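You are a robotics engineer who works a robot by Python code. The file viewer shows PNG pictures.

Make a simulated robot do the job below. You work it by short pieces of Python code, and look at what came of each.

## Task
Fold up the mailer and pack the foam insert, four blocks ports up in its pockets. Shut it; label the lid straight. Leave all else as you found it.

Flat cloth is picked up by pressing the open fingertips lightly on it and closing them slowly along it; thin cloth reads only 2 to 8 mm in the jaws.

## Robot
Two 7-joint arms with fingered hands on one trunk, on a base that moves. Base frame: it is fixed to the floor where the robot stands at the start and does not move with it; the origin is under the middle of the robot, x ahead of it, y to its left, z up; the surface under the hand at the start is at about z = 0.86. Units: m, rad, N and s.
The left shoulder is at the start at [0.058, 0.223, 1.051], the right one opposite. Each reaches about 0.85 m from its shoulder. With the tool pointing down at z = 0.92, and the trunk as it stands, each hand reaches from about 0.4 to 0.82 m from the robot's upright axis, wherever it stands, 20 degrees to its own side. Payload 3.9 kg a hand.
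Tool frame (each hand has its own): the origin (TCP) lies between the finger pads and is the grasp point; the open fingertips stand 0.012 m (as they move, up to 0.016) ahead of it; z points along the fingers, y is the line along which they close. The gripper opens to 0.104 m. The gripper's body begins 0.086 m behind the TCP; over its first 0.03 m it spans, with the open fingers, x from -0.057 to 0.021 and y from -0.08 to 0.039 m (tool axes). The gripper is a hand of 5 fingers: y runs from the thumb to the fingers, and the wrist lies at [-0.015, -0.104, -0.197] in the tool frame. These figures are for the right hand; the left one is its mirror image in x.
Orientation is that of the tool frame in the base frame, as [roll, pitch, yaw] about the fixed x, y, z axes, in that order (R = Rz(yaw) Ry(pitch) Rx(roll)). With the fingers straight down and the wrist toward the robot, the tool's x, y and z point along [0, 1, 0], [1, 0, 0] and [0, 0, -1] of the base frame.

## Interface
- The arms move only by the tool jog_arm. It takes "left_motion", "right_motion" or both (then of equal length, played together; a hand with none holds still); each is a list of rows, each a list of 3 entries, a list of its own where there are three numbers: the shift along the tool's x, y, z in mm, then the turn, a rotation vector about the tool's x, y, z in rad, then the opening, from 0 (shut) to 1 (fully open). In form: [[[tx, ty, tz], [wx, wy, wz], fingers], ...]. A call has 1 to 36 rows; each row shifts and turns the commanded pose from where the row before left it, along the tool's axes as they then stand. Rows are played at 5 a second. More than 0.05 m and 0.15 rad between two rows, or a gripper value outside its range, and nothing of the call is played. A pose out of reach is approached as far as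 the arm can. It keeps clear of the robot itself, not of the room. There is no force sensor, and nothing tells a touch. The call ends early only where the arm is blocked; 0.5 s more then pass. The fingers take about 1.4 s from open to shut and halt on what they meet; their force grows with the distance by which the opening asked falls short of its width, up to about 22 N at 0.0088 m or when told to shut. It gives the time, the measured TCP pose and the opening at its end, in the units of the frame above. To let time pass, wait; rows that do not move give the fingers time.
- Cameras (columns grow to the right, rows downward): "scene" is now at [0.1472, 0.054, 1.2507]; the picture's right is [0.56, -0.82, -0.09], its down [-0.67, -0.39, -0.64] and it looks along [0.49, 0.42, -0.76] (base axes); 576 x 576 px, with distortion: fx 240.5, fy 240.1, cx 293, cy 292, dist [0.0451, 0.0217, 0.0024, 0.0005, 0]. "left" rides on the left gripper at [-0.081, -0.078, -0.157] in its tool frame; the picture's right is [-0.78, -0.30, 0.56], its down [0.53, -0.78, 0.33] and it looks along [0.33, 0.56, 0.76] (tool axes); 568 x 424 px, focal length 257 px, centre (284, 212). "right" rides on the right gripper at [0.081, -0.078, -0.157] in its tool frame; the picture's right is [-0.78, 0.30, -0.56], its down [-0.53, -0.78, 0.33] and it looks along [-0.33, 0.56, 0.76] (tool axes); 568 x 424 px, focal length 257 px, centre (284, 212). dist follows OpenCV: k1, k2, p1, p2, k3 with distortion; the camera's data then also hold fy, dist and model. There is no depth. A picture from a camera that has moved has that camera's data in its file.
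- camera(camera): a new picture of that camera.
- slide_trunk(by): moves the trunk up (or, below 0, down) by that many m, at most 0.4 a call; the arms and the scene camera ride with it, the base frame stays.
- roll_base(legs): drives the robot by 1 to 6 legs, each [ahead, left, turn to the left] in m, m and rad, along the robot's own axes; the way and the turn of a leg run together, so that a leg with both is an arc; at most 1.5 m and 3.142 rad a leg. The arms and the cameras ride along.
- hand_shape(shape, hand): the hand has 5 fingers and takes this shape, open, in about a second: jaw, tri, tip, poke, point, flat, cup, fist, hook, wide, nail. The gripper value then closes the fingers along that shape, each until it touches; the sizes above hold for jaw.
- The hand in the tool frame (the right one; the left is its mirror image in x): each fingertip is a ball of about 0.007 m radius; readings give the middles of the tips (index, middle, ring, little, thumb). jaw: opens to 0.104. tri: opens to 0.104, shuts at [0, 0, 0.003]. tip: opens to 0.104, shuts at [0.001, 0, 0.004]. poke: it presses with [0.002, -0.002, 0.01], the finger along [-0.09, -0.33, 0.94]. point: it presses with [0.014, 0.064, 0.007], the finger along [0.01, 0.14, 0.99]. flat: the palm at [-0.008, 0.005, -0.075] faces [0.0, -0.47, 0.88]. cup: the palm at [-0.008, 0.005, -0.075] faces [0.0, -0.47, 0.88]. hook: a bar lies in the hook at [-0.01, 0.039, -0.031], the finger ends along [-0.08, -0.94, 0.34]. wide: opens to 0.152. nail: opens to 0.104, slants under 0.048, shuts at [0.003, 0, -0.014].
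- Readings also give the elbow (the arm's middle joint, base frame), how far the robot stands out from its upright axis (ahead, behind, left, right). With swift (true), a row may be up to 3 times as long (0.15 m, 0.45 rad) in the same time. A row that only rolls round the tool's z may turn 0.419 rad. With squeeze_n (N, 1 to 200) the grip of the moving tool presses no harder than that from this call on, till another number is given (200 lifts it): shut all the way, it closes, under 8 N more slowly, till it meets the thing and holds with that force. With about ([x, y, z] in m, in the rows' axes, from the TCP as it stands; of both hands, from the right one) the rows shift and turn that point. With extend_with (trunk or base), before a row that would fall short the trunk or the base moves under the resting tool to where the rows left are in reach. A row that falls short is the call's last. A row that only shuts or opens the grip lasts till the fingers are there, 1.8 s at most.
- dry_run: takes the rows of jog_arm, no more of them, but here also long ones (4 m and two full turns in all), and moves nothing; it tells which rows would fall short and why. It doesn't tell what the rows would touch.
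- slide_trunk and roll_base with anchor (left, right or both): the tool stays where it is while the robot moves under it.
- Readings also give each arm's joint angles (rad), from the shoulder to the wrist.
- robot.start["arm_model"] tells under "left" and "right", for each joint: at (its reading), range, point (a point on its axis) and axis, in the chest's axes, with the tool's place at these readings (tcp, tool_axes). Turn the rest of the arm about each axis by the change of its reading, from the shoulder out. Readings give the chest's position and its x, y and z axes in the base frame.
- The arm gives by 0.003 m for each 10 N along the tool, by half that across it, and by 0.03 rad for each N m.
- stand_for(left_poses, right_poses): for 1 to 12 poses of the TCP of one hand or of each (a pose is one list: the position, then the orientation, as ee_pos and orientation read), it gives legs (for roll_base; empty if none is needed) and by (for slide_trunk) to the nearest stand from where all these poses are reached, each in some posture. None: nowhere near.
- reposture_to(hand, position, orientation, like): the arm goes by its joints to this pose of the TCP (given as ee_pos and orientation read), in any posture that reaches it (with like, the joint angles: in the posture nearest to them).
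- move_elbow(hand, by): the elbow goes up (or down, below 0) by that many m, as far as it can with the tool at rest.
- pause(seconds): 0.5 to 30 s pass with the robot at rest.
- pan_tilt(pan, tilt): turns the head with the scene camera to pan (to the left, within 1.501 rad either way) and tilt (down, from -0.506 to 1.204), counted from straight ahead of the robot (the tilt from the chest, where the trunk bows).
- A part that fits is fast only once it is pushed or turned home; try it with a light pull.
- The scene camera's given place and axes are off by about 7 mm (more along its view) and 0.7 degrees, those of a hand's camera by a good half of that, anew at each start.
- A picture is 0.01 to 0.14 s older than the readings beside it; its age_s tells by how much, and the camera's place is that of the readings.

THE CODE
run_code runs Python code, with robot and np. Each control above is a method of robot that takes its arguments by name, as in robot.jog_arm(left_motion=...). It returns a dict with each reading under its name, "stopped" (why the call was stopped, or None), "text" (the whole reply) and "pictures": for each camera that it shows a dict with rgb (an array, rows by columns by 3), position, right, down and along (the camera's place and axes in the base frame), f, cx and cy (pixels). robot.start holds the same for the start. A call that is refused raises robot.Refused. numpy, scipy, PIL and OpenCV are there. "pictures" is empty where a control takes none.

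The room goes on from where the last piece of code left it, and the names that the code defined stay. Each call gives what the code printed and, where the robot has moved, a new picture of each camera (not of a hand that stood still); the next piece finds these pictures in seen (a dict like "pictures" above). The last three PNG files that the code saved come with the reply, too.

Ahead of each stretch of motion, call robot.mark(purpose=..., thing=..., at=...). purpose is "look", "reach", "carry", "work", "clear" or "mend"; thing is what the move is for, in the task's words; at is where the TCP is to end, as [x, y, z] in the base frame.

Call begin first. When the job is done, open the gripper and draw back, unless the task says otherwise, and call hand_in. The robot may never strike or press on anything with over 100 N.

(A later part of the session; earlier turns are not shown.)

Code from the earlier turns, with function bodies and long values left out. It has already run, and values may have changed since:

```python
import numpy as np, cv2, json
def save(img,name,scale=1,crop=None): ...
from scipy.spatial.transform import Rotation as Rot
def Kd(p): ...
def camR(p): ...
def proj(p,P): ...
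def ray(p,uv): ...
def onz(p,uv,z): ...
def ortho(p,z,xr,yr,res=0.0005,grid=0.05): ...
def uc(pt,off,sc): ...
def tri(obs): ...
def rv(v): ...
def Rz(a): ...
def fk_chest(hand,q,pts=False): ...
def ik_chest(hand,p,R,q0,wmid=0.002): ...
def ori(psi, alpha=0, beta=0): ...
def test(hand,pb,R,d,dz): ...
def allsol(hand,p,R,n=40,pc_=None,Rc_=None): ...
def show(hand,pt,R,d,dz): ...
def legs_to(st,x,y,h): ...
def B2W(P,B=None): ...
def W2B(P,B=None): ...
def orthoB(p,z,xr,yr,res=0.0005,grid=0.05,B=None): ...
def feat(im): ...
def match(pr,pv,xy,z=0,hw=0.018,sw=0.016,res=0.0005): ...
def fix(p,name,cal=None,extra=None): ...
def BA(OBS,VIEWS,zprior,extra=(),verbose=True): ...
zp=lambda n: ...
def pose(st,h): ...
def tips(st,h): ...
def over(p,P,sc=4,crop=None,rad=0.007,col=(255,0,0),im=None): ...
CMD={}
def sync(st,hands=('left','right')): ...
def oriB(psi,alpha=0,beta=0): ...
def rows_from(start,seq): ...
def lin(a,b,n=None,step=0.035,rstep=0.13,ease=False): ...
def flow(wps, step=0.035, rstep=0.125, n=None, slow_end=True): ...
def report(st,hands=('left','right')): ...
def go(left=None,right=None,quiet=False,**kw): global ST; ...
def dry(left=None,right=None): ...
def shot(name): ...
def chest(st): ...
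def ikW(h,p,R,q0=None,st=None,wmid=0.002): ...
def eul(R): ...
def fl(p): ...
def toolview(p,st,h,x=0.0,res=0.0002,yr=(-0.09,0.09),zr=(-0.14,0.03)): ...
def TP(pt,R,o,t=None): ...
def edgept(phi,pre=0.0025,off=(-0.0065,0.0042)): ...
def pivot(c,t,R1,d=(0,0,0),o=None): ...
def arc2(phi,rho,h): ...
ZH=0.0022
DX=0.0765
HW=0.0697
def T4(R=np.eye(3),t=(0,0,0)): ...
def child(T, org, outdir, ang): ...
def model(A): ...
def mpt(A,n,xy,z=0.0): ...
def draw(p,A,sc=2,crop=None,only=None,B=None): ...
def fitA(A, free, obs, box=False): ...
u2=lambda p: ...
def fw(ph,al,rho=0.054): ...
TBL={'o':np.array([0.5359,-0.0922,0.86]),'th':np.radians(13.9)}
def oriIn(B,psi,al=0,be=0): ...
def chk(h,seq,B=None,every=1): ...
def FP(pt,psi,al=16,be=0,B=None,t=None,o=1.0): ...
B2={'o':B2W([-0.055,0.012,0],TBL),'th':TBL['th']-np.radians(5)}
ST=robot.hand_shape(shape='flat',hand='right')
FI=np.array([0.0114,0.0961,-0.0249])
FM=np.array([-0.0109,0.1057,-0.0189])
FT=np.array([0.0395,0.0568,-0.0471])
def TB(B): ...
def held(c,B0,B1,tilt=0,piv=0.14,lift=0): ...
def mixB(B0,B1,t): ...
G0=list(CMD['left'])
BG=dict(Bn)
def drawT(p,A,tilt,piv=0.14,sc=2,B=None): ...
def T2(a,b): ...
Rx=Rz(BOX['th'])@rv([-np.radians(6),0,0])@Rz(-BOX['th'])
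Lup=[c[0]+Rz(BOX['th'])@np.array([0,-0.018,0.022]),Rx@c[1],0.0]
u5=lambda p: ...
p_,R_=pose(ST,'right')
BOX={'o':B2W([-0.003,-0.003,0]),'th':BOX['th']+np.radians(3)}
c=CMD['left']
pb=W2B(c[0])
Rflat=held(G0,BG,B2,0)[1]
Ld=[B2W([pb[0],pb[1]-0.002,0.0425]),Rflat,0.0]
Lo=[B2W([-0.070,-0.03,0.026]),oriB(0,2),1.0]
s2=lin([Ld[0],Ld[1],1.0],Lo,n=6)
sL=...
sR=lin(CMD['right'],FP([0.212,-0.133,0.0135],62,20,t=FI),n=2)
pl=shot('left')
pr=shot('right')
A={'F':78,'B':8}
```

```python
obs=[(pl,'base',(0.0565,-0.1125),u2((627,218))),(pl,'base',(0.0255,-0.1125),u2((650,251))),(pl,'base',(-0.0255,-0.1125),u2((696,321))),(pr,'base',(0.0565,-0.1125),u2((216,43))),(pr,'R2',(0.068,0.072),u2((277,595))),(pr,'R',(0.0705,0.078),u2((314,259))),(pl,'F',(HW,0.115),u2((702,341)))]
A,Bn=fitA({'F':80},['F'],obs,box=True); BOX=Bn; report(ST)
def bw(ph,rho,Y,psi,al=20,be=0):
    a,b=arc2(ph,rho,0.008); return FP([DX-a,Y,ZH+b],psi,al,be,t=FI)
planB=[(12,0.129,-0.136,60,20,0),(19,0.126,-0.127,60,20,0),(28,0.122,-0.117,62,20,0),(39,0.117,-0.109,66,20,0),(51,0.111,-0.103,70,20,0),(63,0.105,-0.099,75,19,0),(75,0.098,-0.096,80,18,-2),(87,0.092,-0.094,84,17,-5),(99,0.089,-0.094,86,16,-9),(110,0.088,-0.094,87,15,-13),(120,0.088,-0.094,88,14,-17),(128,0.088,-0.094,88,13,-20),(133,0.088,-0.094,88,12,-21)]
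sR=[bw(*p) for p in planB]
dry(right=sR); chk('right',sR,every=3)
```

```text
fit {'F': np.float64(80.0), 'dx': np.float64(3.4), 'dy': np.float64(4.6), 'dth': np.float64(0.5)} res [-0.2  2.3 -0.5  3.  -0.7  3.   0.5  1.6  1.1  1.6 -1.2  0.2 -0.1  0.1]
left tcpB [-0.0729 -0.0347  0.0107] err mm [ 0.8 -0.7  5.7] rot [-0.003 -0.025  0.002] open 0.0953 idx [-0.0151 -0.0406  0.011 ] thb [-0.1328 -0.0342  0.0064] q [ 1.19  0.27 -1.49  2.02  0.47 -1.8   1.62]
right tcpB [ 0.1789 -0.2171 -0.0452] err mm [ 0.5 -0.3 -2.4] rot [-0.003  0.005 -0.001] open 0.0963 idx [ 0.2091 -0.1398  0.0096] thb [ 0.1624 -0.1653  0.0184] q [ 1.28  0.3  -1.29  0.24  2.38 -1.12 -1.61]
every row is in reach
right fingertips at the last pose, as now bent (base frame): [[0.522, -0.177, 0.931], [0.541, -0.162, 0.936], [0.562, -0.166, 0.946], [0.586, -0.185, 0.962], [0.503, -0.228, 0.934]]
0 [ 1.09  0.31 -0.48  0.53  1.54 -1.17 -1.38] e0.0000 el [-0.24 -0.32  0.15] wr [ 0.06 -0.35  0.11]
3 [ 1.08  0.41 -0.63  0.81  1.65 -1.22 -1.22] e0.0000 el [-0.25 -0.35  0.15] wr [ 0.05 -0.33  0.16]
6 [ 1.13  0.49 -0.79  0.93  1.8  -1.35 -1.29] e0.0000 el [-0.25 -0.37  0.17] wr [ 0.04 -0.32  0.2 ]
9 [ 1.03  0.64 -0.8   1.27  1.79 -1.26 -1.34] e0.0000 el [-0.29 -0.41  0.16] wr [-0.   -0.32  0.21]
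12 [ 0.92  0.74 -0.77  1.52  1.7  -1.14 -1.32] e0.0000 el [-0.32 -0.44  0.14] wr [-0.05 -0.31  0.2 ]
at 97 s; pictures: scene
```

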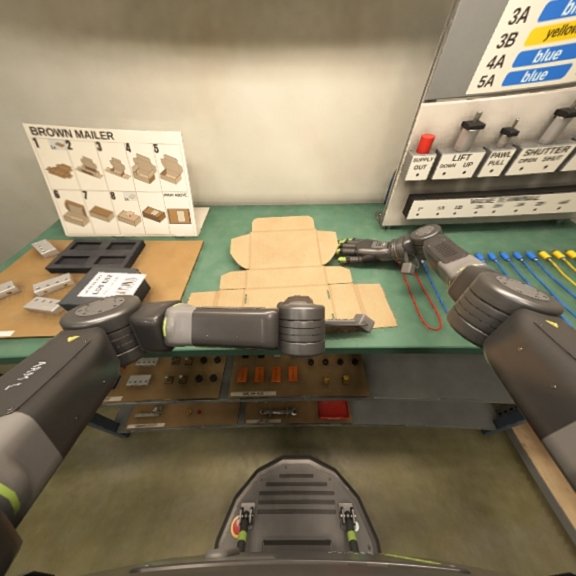

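```python
robot.mark(purpose='work',thing='mailer back wall',at=fl(sR[-1][0]))
go(right=sR[:10]); print(ST['right_fingertips']); report(ST,['left'])
pl=shot('left'); pr=shot('right'); A={'F':80,'B':107,'LID':12}
save(draw(pl,A),'a.png'); save(draw(pr,A),'b.png'); save(draw(shot('scene'),A,4,(170,130,420,360)),'c.png')
```

```text
right tcpB [ 0.0714 -0.1808  0.0435] err mm [-0.1  0.7  1. ] rot [ 0.008  0.005 -0.002] open 0.0 idx [ 0.0519 -0.0929  0.0914] thb [ 0.022  -0.1357  0.0939] q [ 1.31  0.76 -1.34  1.26  2.2  -1.02 -1.46]
[[0.0133, 0.0974, -0.0271], [-0.0106, 0.1065, -0.019], [-0.0316, 0.0987, -0.0245], [-0.0548, 0.0765, -0.0366], [0.0395, 0.0568, -0.0471]]
left tcpB [-0.0723 -0.0321  0.01  ] err mm [1.4 1.8 5. ] rot [ 0.001 -0.027  0.01 ] open 0.0958 idx [-0.0144 -0.0376  0.0104] thb [-0.1321 -0.0321  0.0056] q [ 1.19  0.27 -1.49  2.02  0.46 -1.8   1.62]
at 101 s; pictures: scene, right, a.png, b.png, c.png
```

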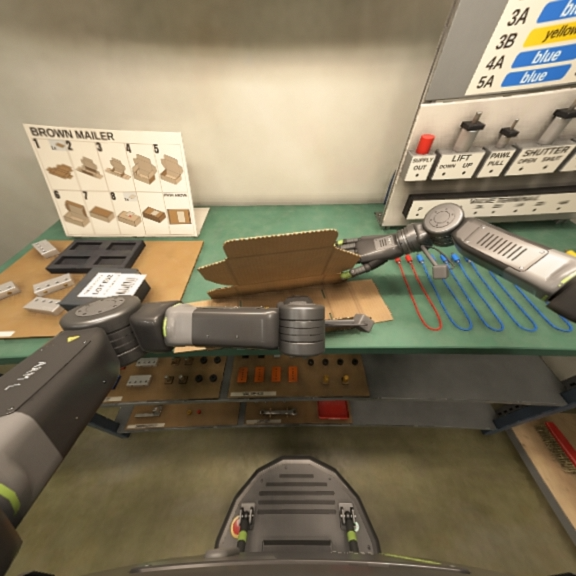

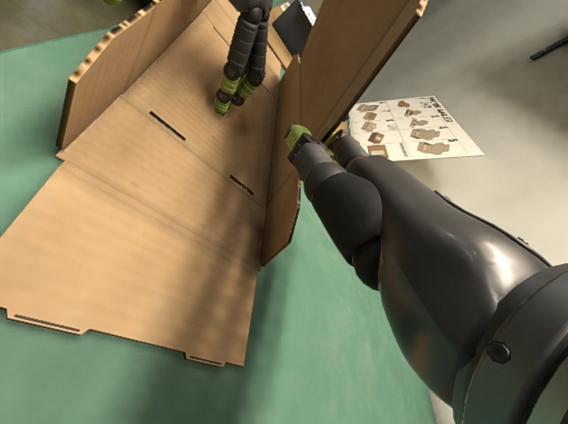

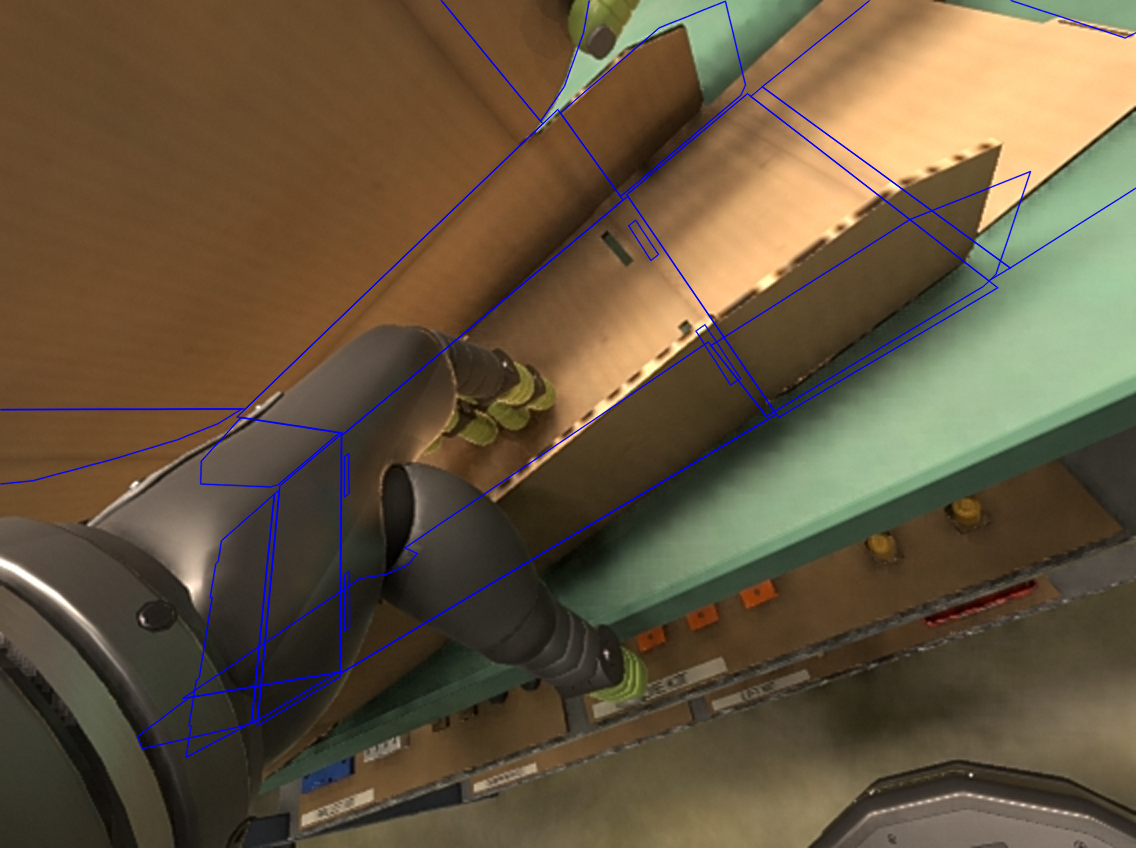

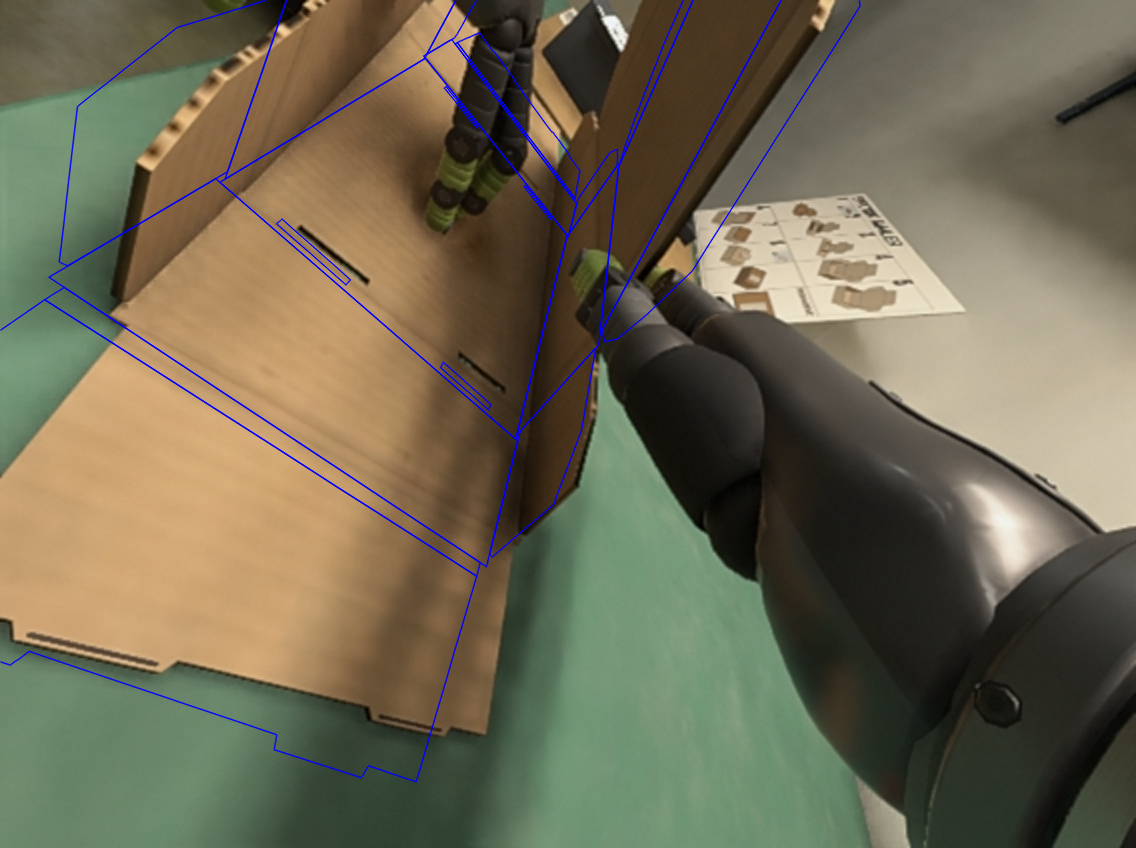

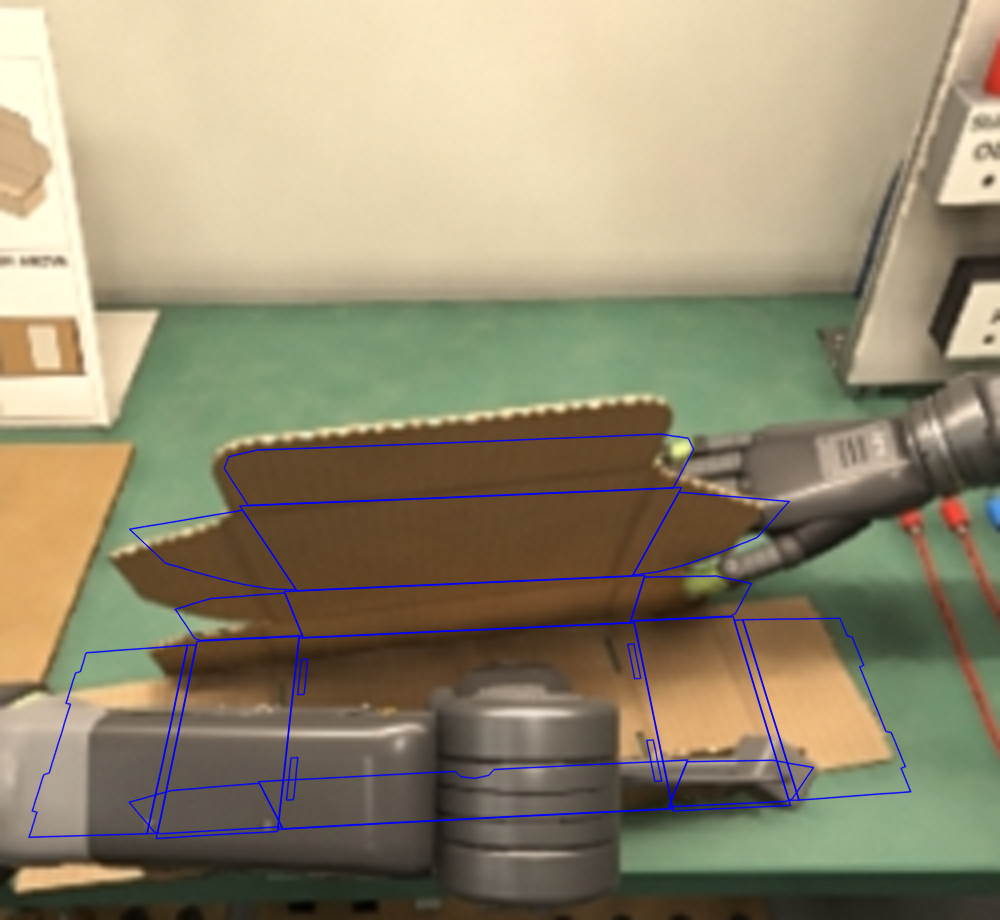

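```python
obs=[(pl,'base',(0.0565,-0.1125),u2((605,233))),(pl,'base',(0.0255,-0.1125),u2((630,264))),(pl,'base',(-0.0255,-0.1125),u2((683,324))),(pr,'base',(0.0565,-0.1125),u2((504,390))),(pr,'base',(-0.0565,-0.1125),u2((299,229))),(pr,'R2',(0.068,0.072),u2((487,733))),(pr,'R',(0.0705,-0.078),u2((112,316))),
(pl,'eBR',(0.073,-0.052) if False else (0.073,0.052),u2((683,25))),(pr,'eBR',(0.073,0.052),u2((579,485))),(pr,'eBL',(0.073,-0.052),u2((592,113))),(pl,'F',(HW,0.115),u2((708,318))),(pr,'eFR',(0.073,-0.052),u2((143,165)))]
A,Bn=fitA({'F':80,'B':107},['F','B','eBR','eFR'],obs,box=True); BOX=Bn; report(ST)
planB=[(117,0.086,-0.098,84,14,-16),(125,0.085,-0.098,85,13,-19),(131,0.085,-0.098,86,12,-21),(136,0.085,-0.098,86,12,-22)]
sR=[bw(*p) for p in planB]
go(right=sR); print(ST['right_fingertips'][:2]); report(ST,['left'])
pl=shot('left'); pr=shot('right'); A={**A,'B':134,'LID':5}
save(draw(pl,A),'a.png'); save(draw(pr,A),'b.png'); save(draw(shot('scene'),A,4,(170,160,420,360)),'c.png')
```

```text
fit {'F': np.float64(79.4), 'B': np.float64(106.5), 'eBR': np.float64(2.5), 'eFR': np.float64(-1.1), 'dx': np.float64(-7.8), 'dy': np.float64(7.7), 'dth': np.float64(6.8)} res [-0.4  2.  -0.1  1.1 -0.2  1.2 -0.6  1.5 -1.8  1.2 -1.1  1.4 -0.1  1.9 -2.   0.9 -1.   0.6 -1.4  1.7 -1.4  1.2 -0.6  1.1]
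left tcpB [-0.0688 -0.0319  0.01  ] err mm [1.6 1.7 5. ] rot [-0.002 -0.027  0.01 ] open 0.0958 idx [-0.012  -0.0442  0.0104] thb [-0.1282 -0.0247  0.0056] q [ 1.19  0.27 -1.49  2.02  0.46 -1.8   1.62]
right tcpB [ 0.0562 -0.1965  0.0435] err mm [-0.   0.7  1. ] rot [ 0.008  0.004 -0.002] open 0.0 idx [ 0.0472 -0.1069  0.0914] thb [ 0.0125 -0.1459  0.0939] q [ 1.31  0.76 -1.34  1.26  2.2  -1.02 -1.46]
right tcpB [ 0.0443 -0.1902  0.0287] err mm [ 2.5 -1.7 -1.5] rot [ 0.007  0.004 -0.004] open 0.0 idx [ 0.0206 -0.0963  0.0748] thb [-0.012  -0.1413  0.0677] q [ 1.28  0.82 -1.36  1.41  2.14 -0.91 -1.58]
[[0.0116, 0.1013, -0.0332], [-0.0106, 0.1065, -0.019]]
left tcpB [-0.0668 -0.0333  0.0107] err mm [3.6 0.2 5.7] rot [ 0.001 -0.027  0.007] open 0.0958 idx [-0.01   -0.0457  0.011 ] thb [-0.1262 -0.0259  0.0063] q [ 1.19  0.26 -1.49  2.02  0.46 -1.8   1.62]
at 106 s; pictures: scene, right, a.png, b.png, c.png
```

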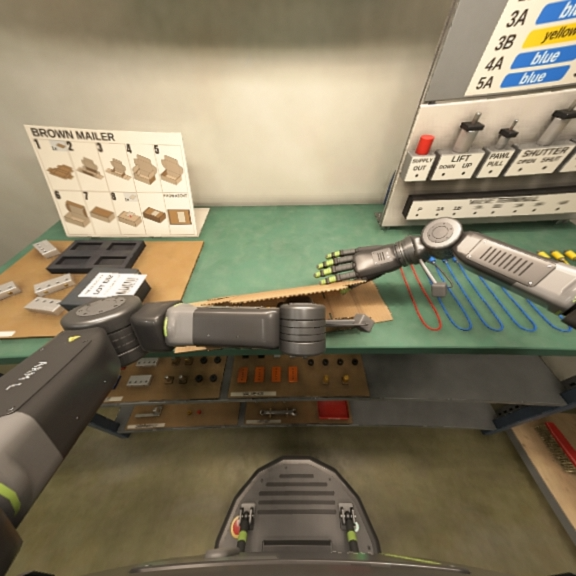

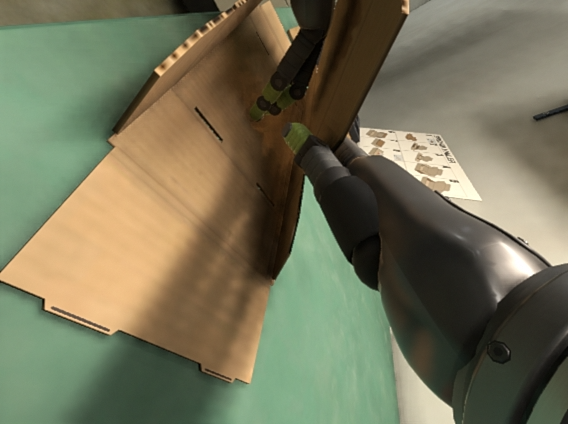

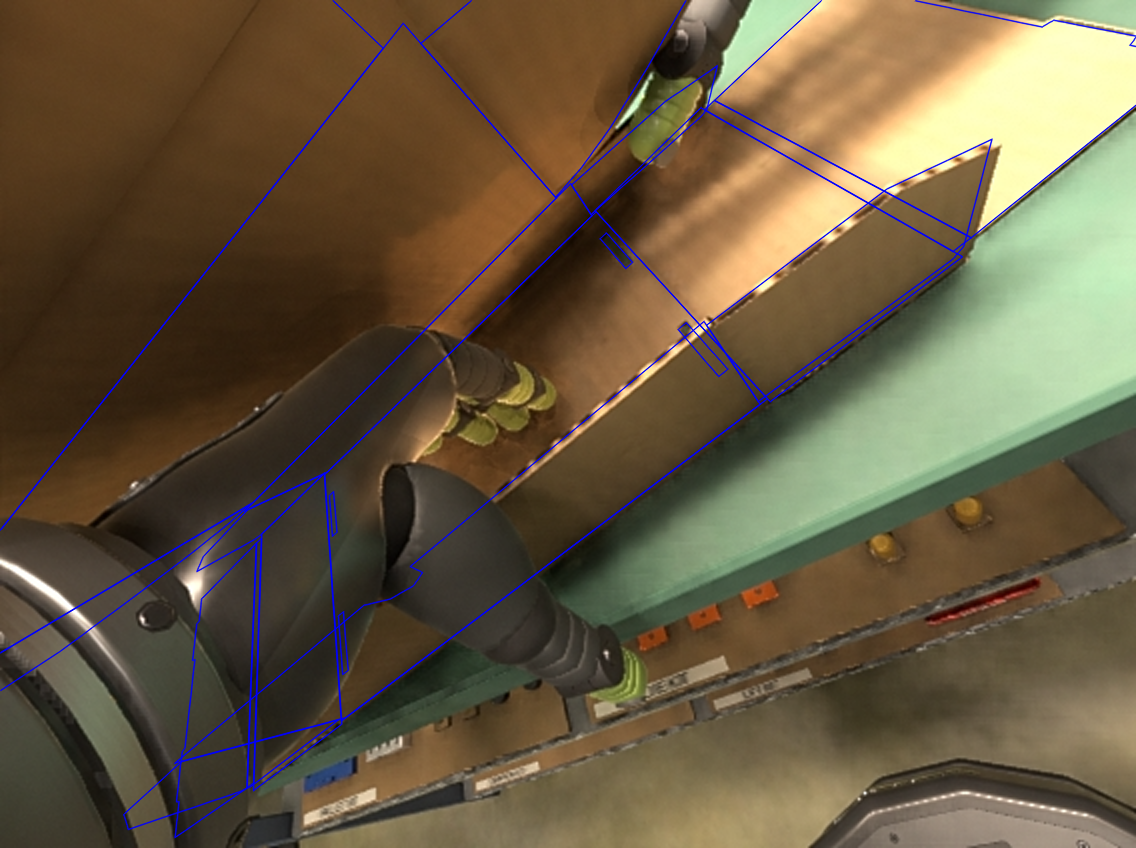

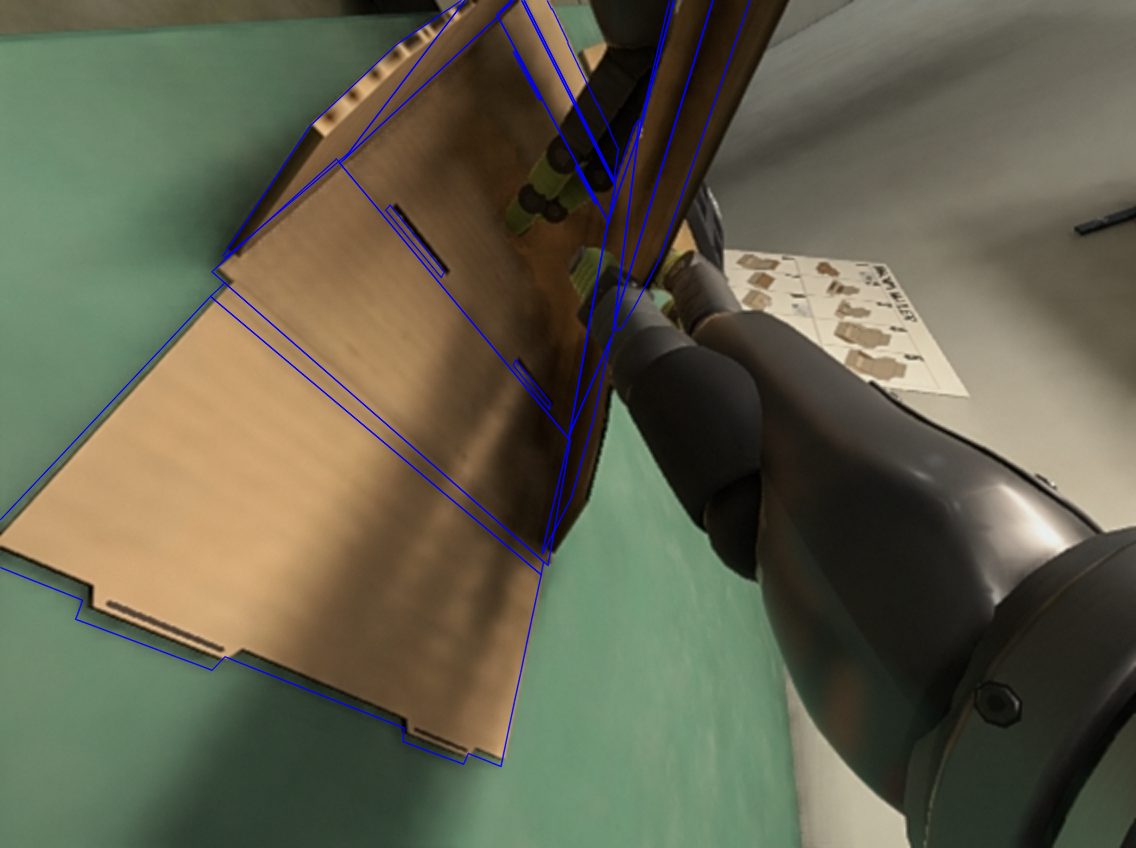

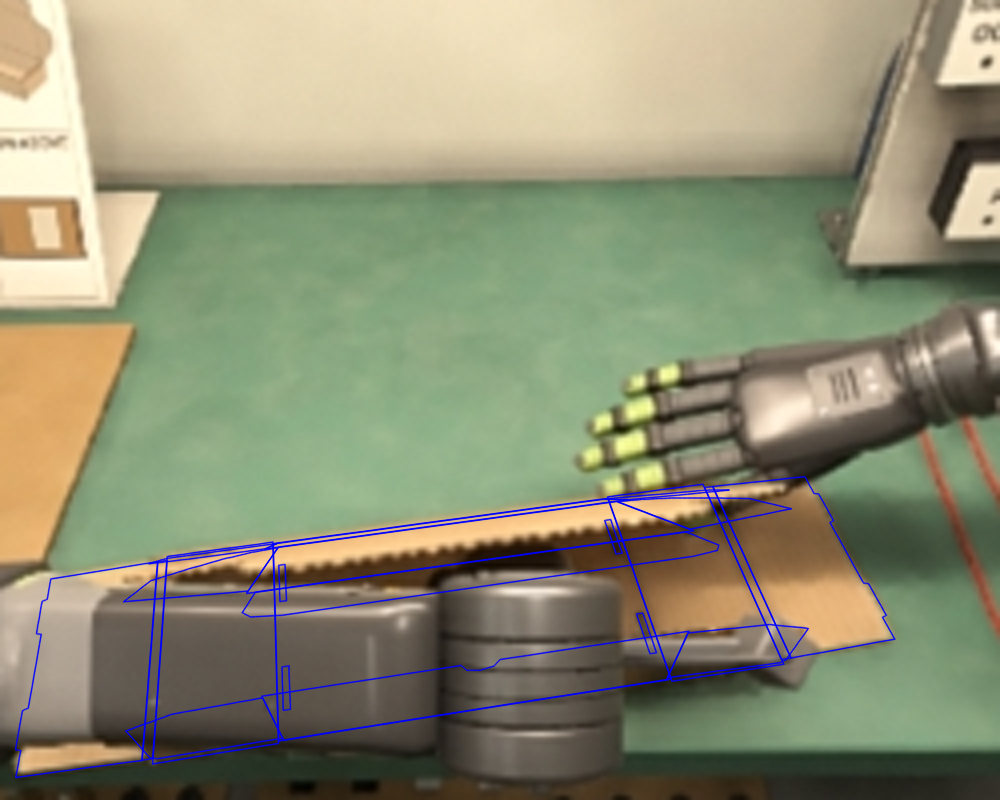

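```python
obs=[(pr,'base',(0.0565,-0.1125),u2((552,405))),(pr,'base',(-0.0565,-0.1125),u2((395,205))),(pr,'R2',(0.068,0.072),u2((503,759))),(pr,'R',(0.0705,-0.078),u2((216,269))),(pr,'eBR',(0.073,0.052),u2((587,500))),(pr,'DR',(0.061,-0.124) if False else (0.061,0.067),u2((716,155)))]
A,Bn=fitA({**A,'eBR':0},['B'],obs[:5],box=True)
def bw2(ph,rho,Y,psi,al,be,ex):
    a,b=arc2(ph,rho,0.008-ex); return FP([DX-a,Y,ZH+b],psi,al,be,t=FI)
sR=[bw2(139,0.083,-0.098,86,11,-20,0.003),bw2(141,0.082,-0.098,86,10,-19,0.007)]
go(right=sR); print(ST['right_fingertips'][:2]); report(ST,['left'])
pr=shot('right'); A={**A,'B':138,'LID':-3}
save(draw(pr,A,B=Bn),'b.png')
```

```text
fit {'B': np.float64(131.4), 'dx': np.float64(1.2), 'dy': np.float64(1.8), 'dth': np.float64(-0.2)} res [-0.6 -0.5 -1.9  0.7 -0.4  0.7  1.3 -0.2  0.2 -0.7]
right tcpB [ 0.0312 -0.189   0.024 ] err mm [-0.   0.7  4.7] rot [ 0.027  0.004 -0.008] open 0.096 idx [ 0.0168 -0.0977  0.0647] thb [-0.0217 -0.1385  0.0655] q [ 1.29  0.83 -1.38  1.43  2.12 -0.92 -1.52]
[[0.0081, 0.0971, -0.0267], [-0.0106, 0.1065, -0.019]]
left tcpB [-0.0702 -0.0334  0.011 ] err mm [0.2 0.1 6. ] rot [-0.001 -0.027  0.005] open 0.0959 idx [-0.0135 -0.046   0.0114] thb [-0.1296 -0.026   0.0066] q [ 1.19  0.26 -1.49  2.02  0.46 -1.8   1.62]
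at 109 s; pictures: scene, right, b.png
```

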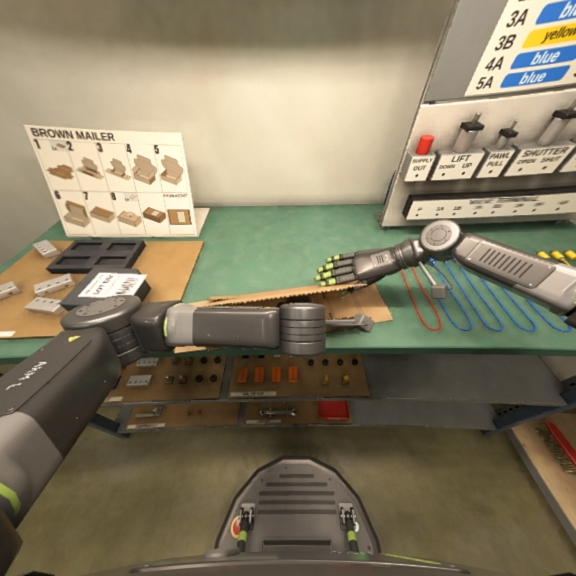

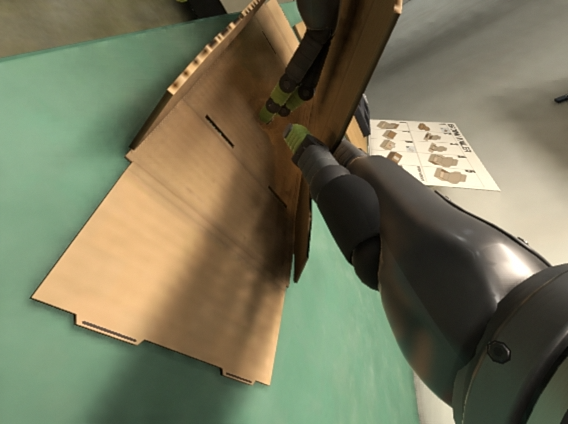

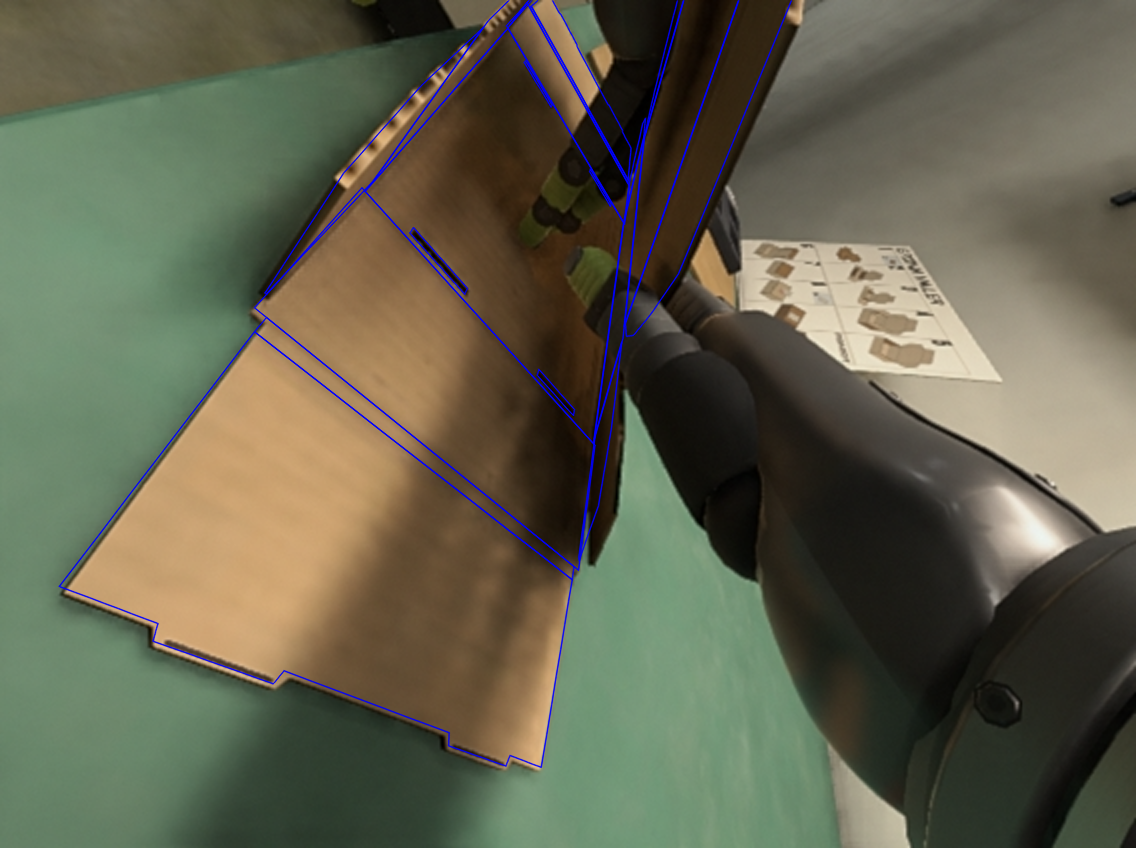

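```python
BOX=Bn
go(right=[bw2(140,0.082,-0.099,86,10,-19,0.004)],quiet=True)
ST=robot.pause(seconds=30); report(ST,['right'])
planB=[(131,0.085,-0.101,86,12,-17),(119,0.087,-0.104,85,14,-12),(106,0.089,-0.108,83,16,-7),(93,0.09,-0.113,80,17,-3),(81,0.091,-0.122,77,18,0),(71,0.092,-0.14,74,18,0),(66,0.092,-0.175,72,18,0),(66,0.092,-0.205,70,18,0)]
sR=[bw(*p) for p in planB]; dry(right=sR)
robot.mark(purpose='clear',thing='mailer back wall',at=fl(sR[-1][0]))
go(right=sR)
pl=shot('left'); pr=shot('right'); A={'F':80,'B':78,'LID':0}
save(draw(pl,A),'a.png'); save(draw(pr,A),'b.png'); save(draw(shot('scene'),A,4,(170,110,420,360)),'c.png')
```

```text
right tcpB [ 0.0359 -0.1896  0.0264] err mm [1.8 1.2 3.7] rot [ 0.016  0.001 -0.004] open 0.096 idx [ 0.0179 -0.0985  0.0642] thb [-0.014  -0.1375  0.0687] q [ 1.29  0.82 -1.39  1.42  2.11 -0.92 -1.5 ]
every row is in reach
right fingertips at the last pose, as now bent (base frame): [[0.657, -0.228, 0.942], [0.679, -0.216, 0.94], [0.701, -0.224, 0.942], [0.725, -0.247, 0.948], [0.635, -0.272, 0.952]]
right tcpB [ 0.1029 -0.2876  0.0307] err mm [-0.4 -0.   1.1] rot [-0.001  0.    -0.   ] open 0.0 idx [ 0.1201 -0.204   0.0833] thb [ 0.0782 -0.2357  0.0922] q [ 1.36  0.51 -1.26  0.49  2.27 -1.39 -1.59]
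at 146 s; pictures: scene, right, a.png, b.png, c.png
```

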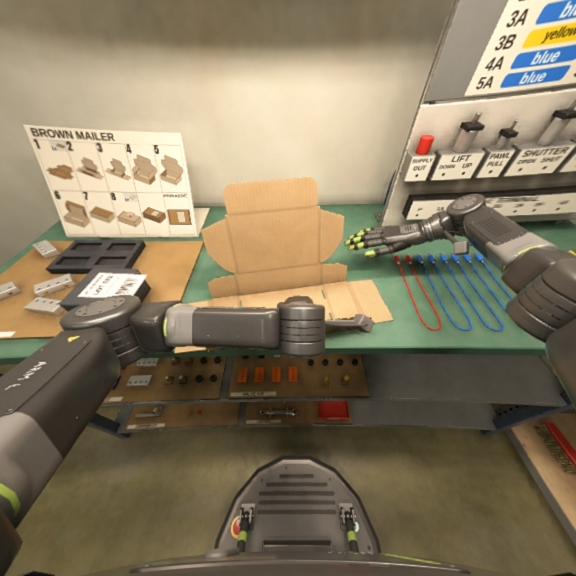

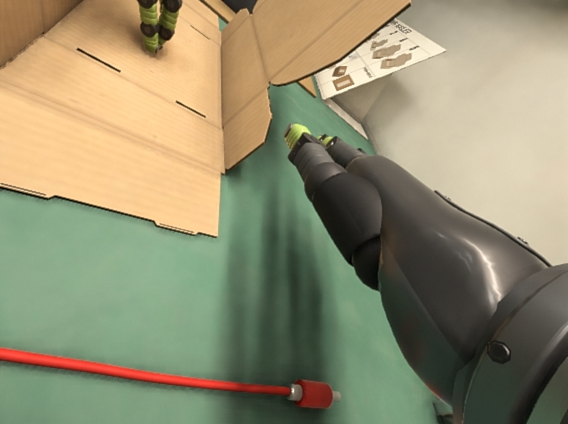

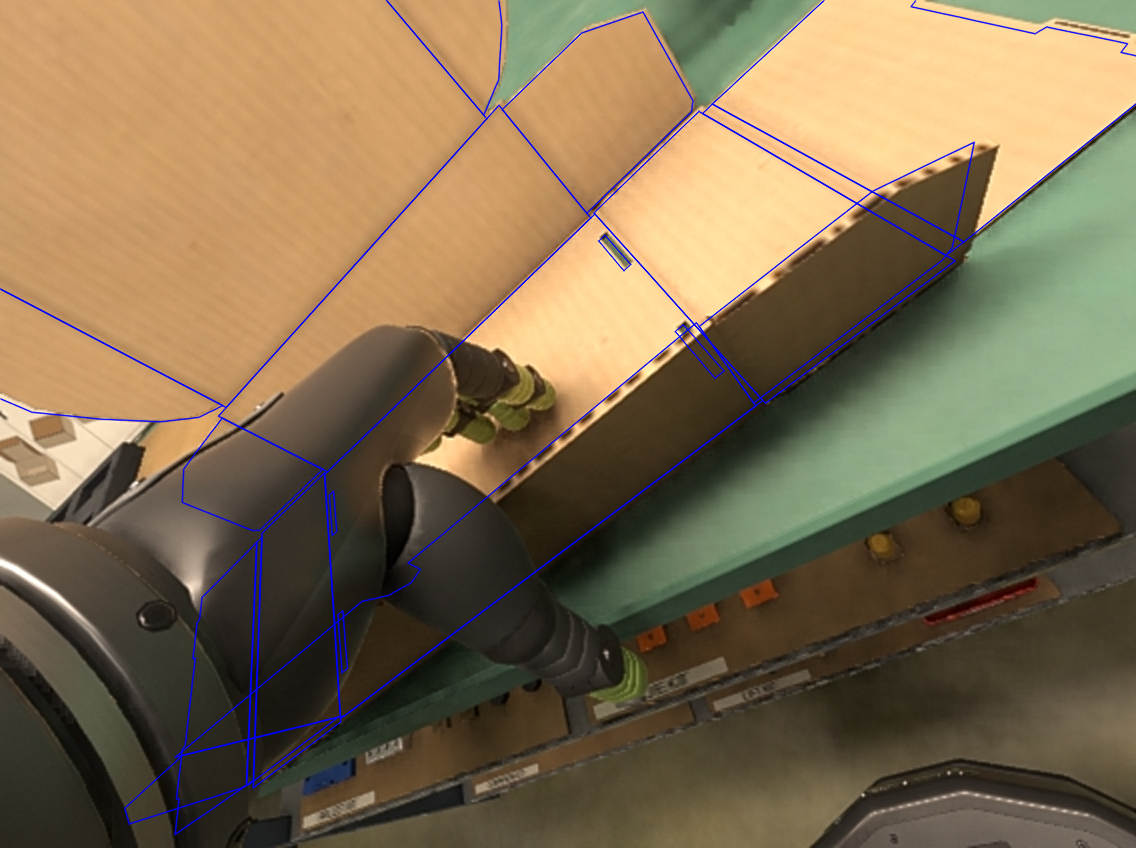

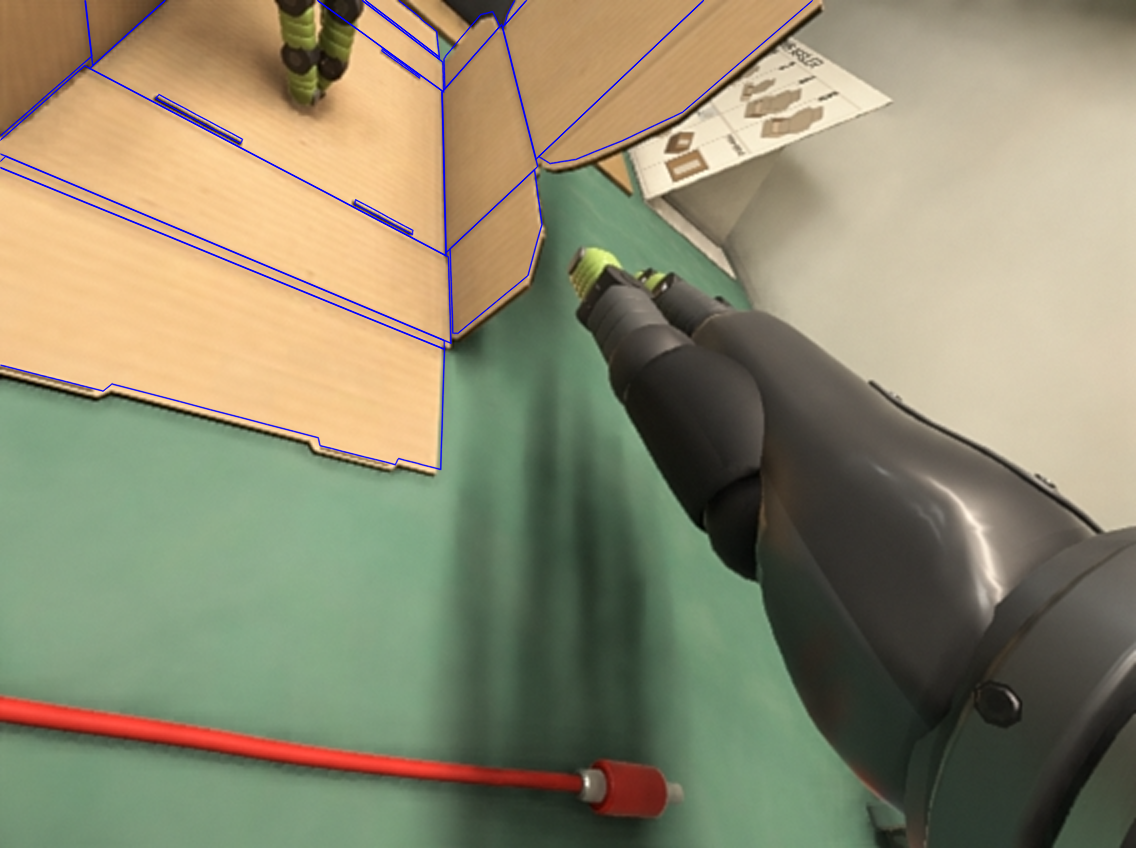

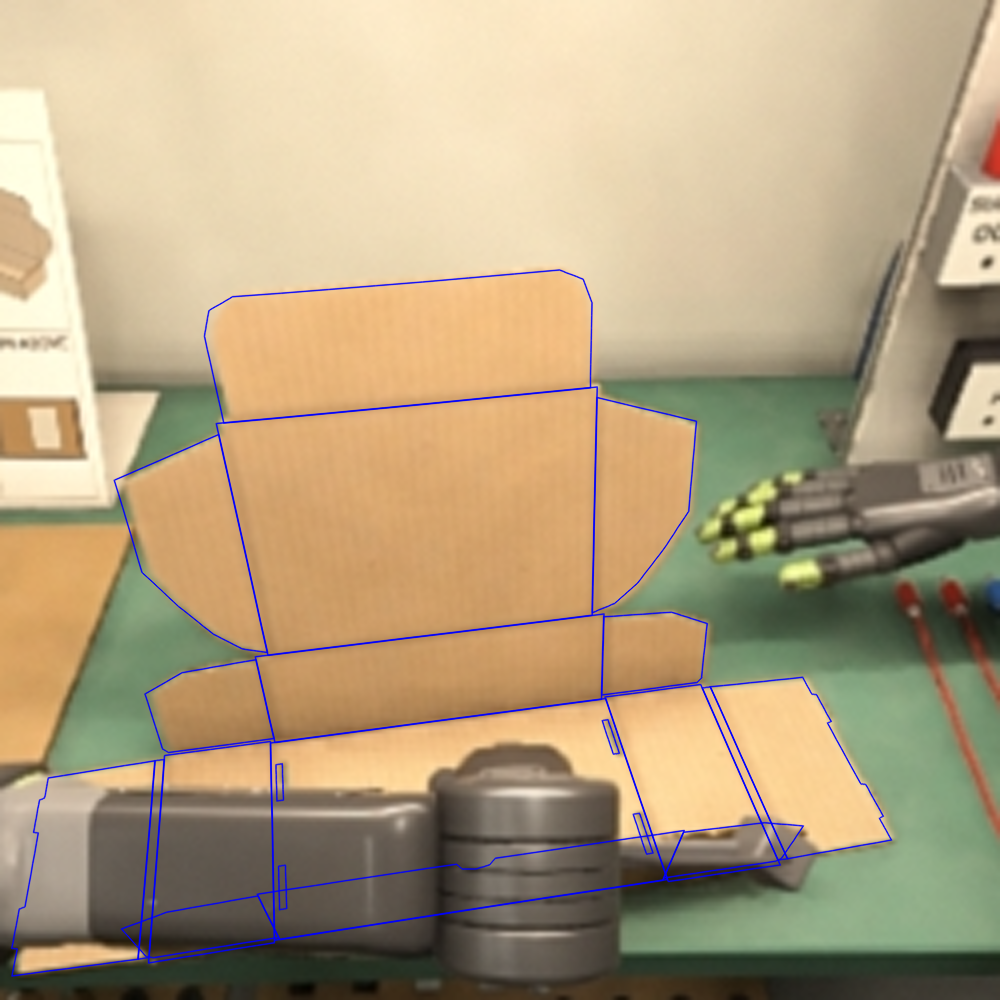

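```python
ANG={'F':80,'B':78}
print(W2B(BOX['o'],TBL),np.degrees(BOX['th']-TBL['th']))
c=CMD['left']; Rl=oriB(-90,-0.8)
sL=flow([c,[c[0]+[0,0,0.05],c[1],1.0],[B2W([-0.06,-0.01,0.10]),oriB(-22,1),1.0],[B2W([-0.03,0.06,0.095]),oriB(-68,0),1.0],[B2W([-0.018,0.083,0.055]),oriB(-88,-0.5),1.0],[B2W([-0.018,0.083,0.017]),Rl,1.0]],step=0.035,rstep=0.135)
sL+=[[B2W([-0.018,0.083,0.011]),Rl,1.0],[B2W([-0.018,0.083,0.0065]),Rl,1.0]]
for w in sL:
    t=W2B(w[0]+w[1]@[0,-0.059,0.012])
    if abs(t[0]+0.086)<0.02 and t[2]<0.085: print('thumb near wall',t)
print(len(sL)); dry(left=sL)
robot.mark(purpose='reach',thing='mailer base panel (hold down)',at=fl(sL[-1][0]))
go(left=sL)
robot.mark(purpose='reach',thing='mailer back right ear',at=fl(B2W([0.10,-0.178,0.05])))
ST=robot.hand_shape(shape='poke',hand='right'); print(ST['right_fingertips'])
pl=shot('left'); pr=shot('right'); ps_=shot('scene')
save(draw(pl,ANG),'a.png'); save(toolview(pr,ST,'right'),'b.png'); save(draw(ps_,ANG,4,(170,160,470,360)),'c.png')
```

```text
[-0.0671  0.0226  0.    ] 9.133156638491666
thumb near wall [-0.0665  0.0977  0.0847]
17
every row is in reach
left fingertips at the last pose, as now bent (base frame): [[0.434, -0.073, 0.863], [0.45, -0.067, 0.863], [0.464, -0.061, 0.866], [0.478, -0.053, 0.885], [0.393, 0.038, 0.866]]
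left tcpB [-0.0172  0.0829  0.0125] err mm [ 0.8 -0.1  6. ] rot [-0.028 -0.011 -0.   ] open 0.0951 idx [-0.0227  0.025   0.01  ] thb [-0.0171  0.1428  0.011 ] q [ 1.16  0.8  -1.23  1.8   1.58 -1.05 -0.55]
[[0.0025, 0.0041, 0.0038], [-0.009, -0.0038, -0.0433], [-0.0253, -0.0069, -0.0481], [-0.0368, -0.0081, -0.0562], [0.0116, 0.0011, -0.0384]]
at 154 s; pictures: scene, left, a.png, b.png, c.png
```

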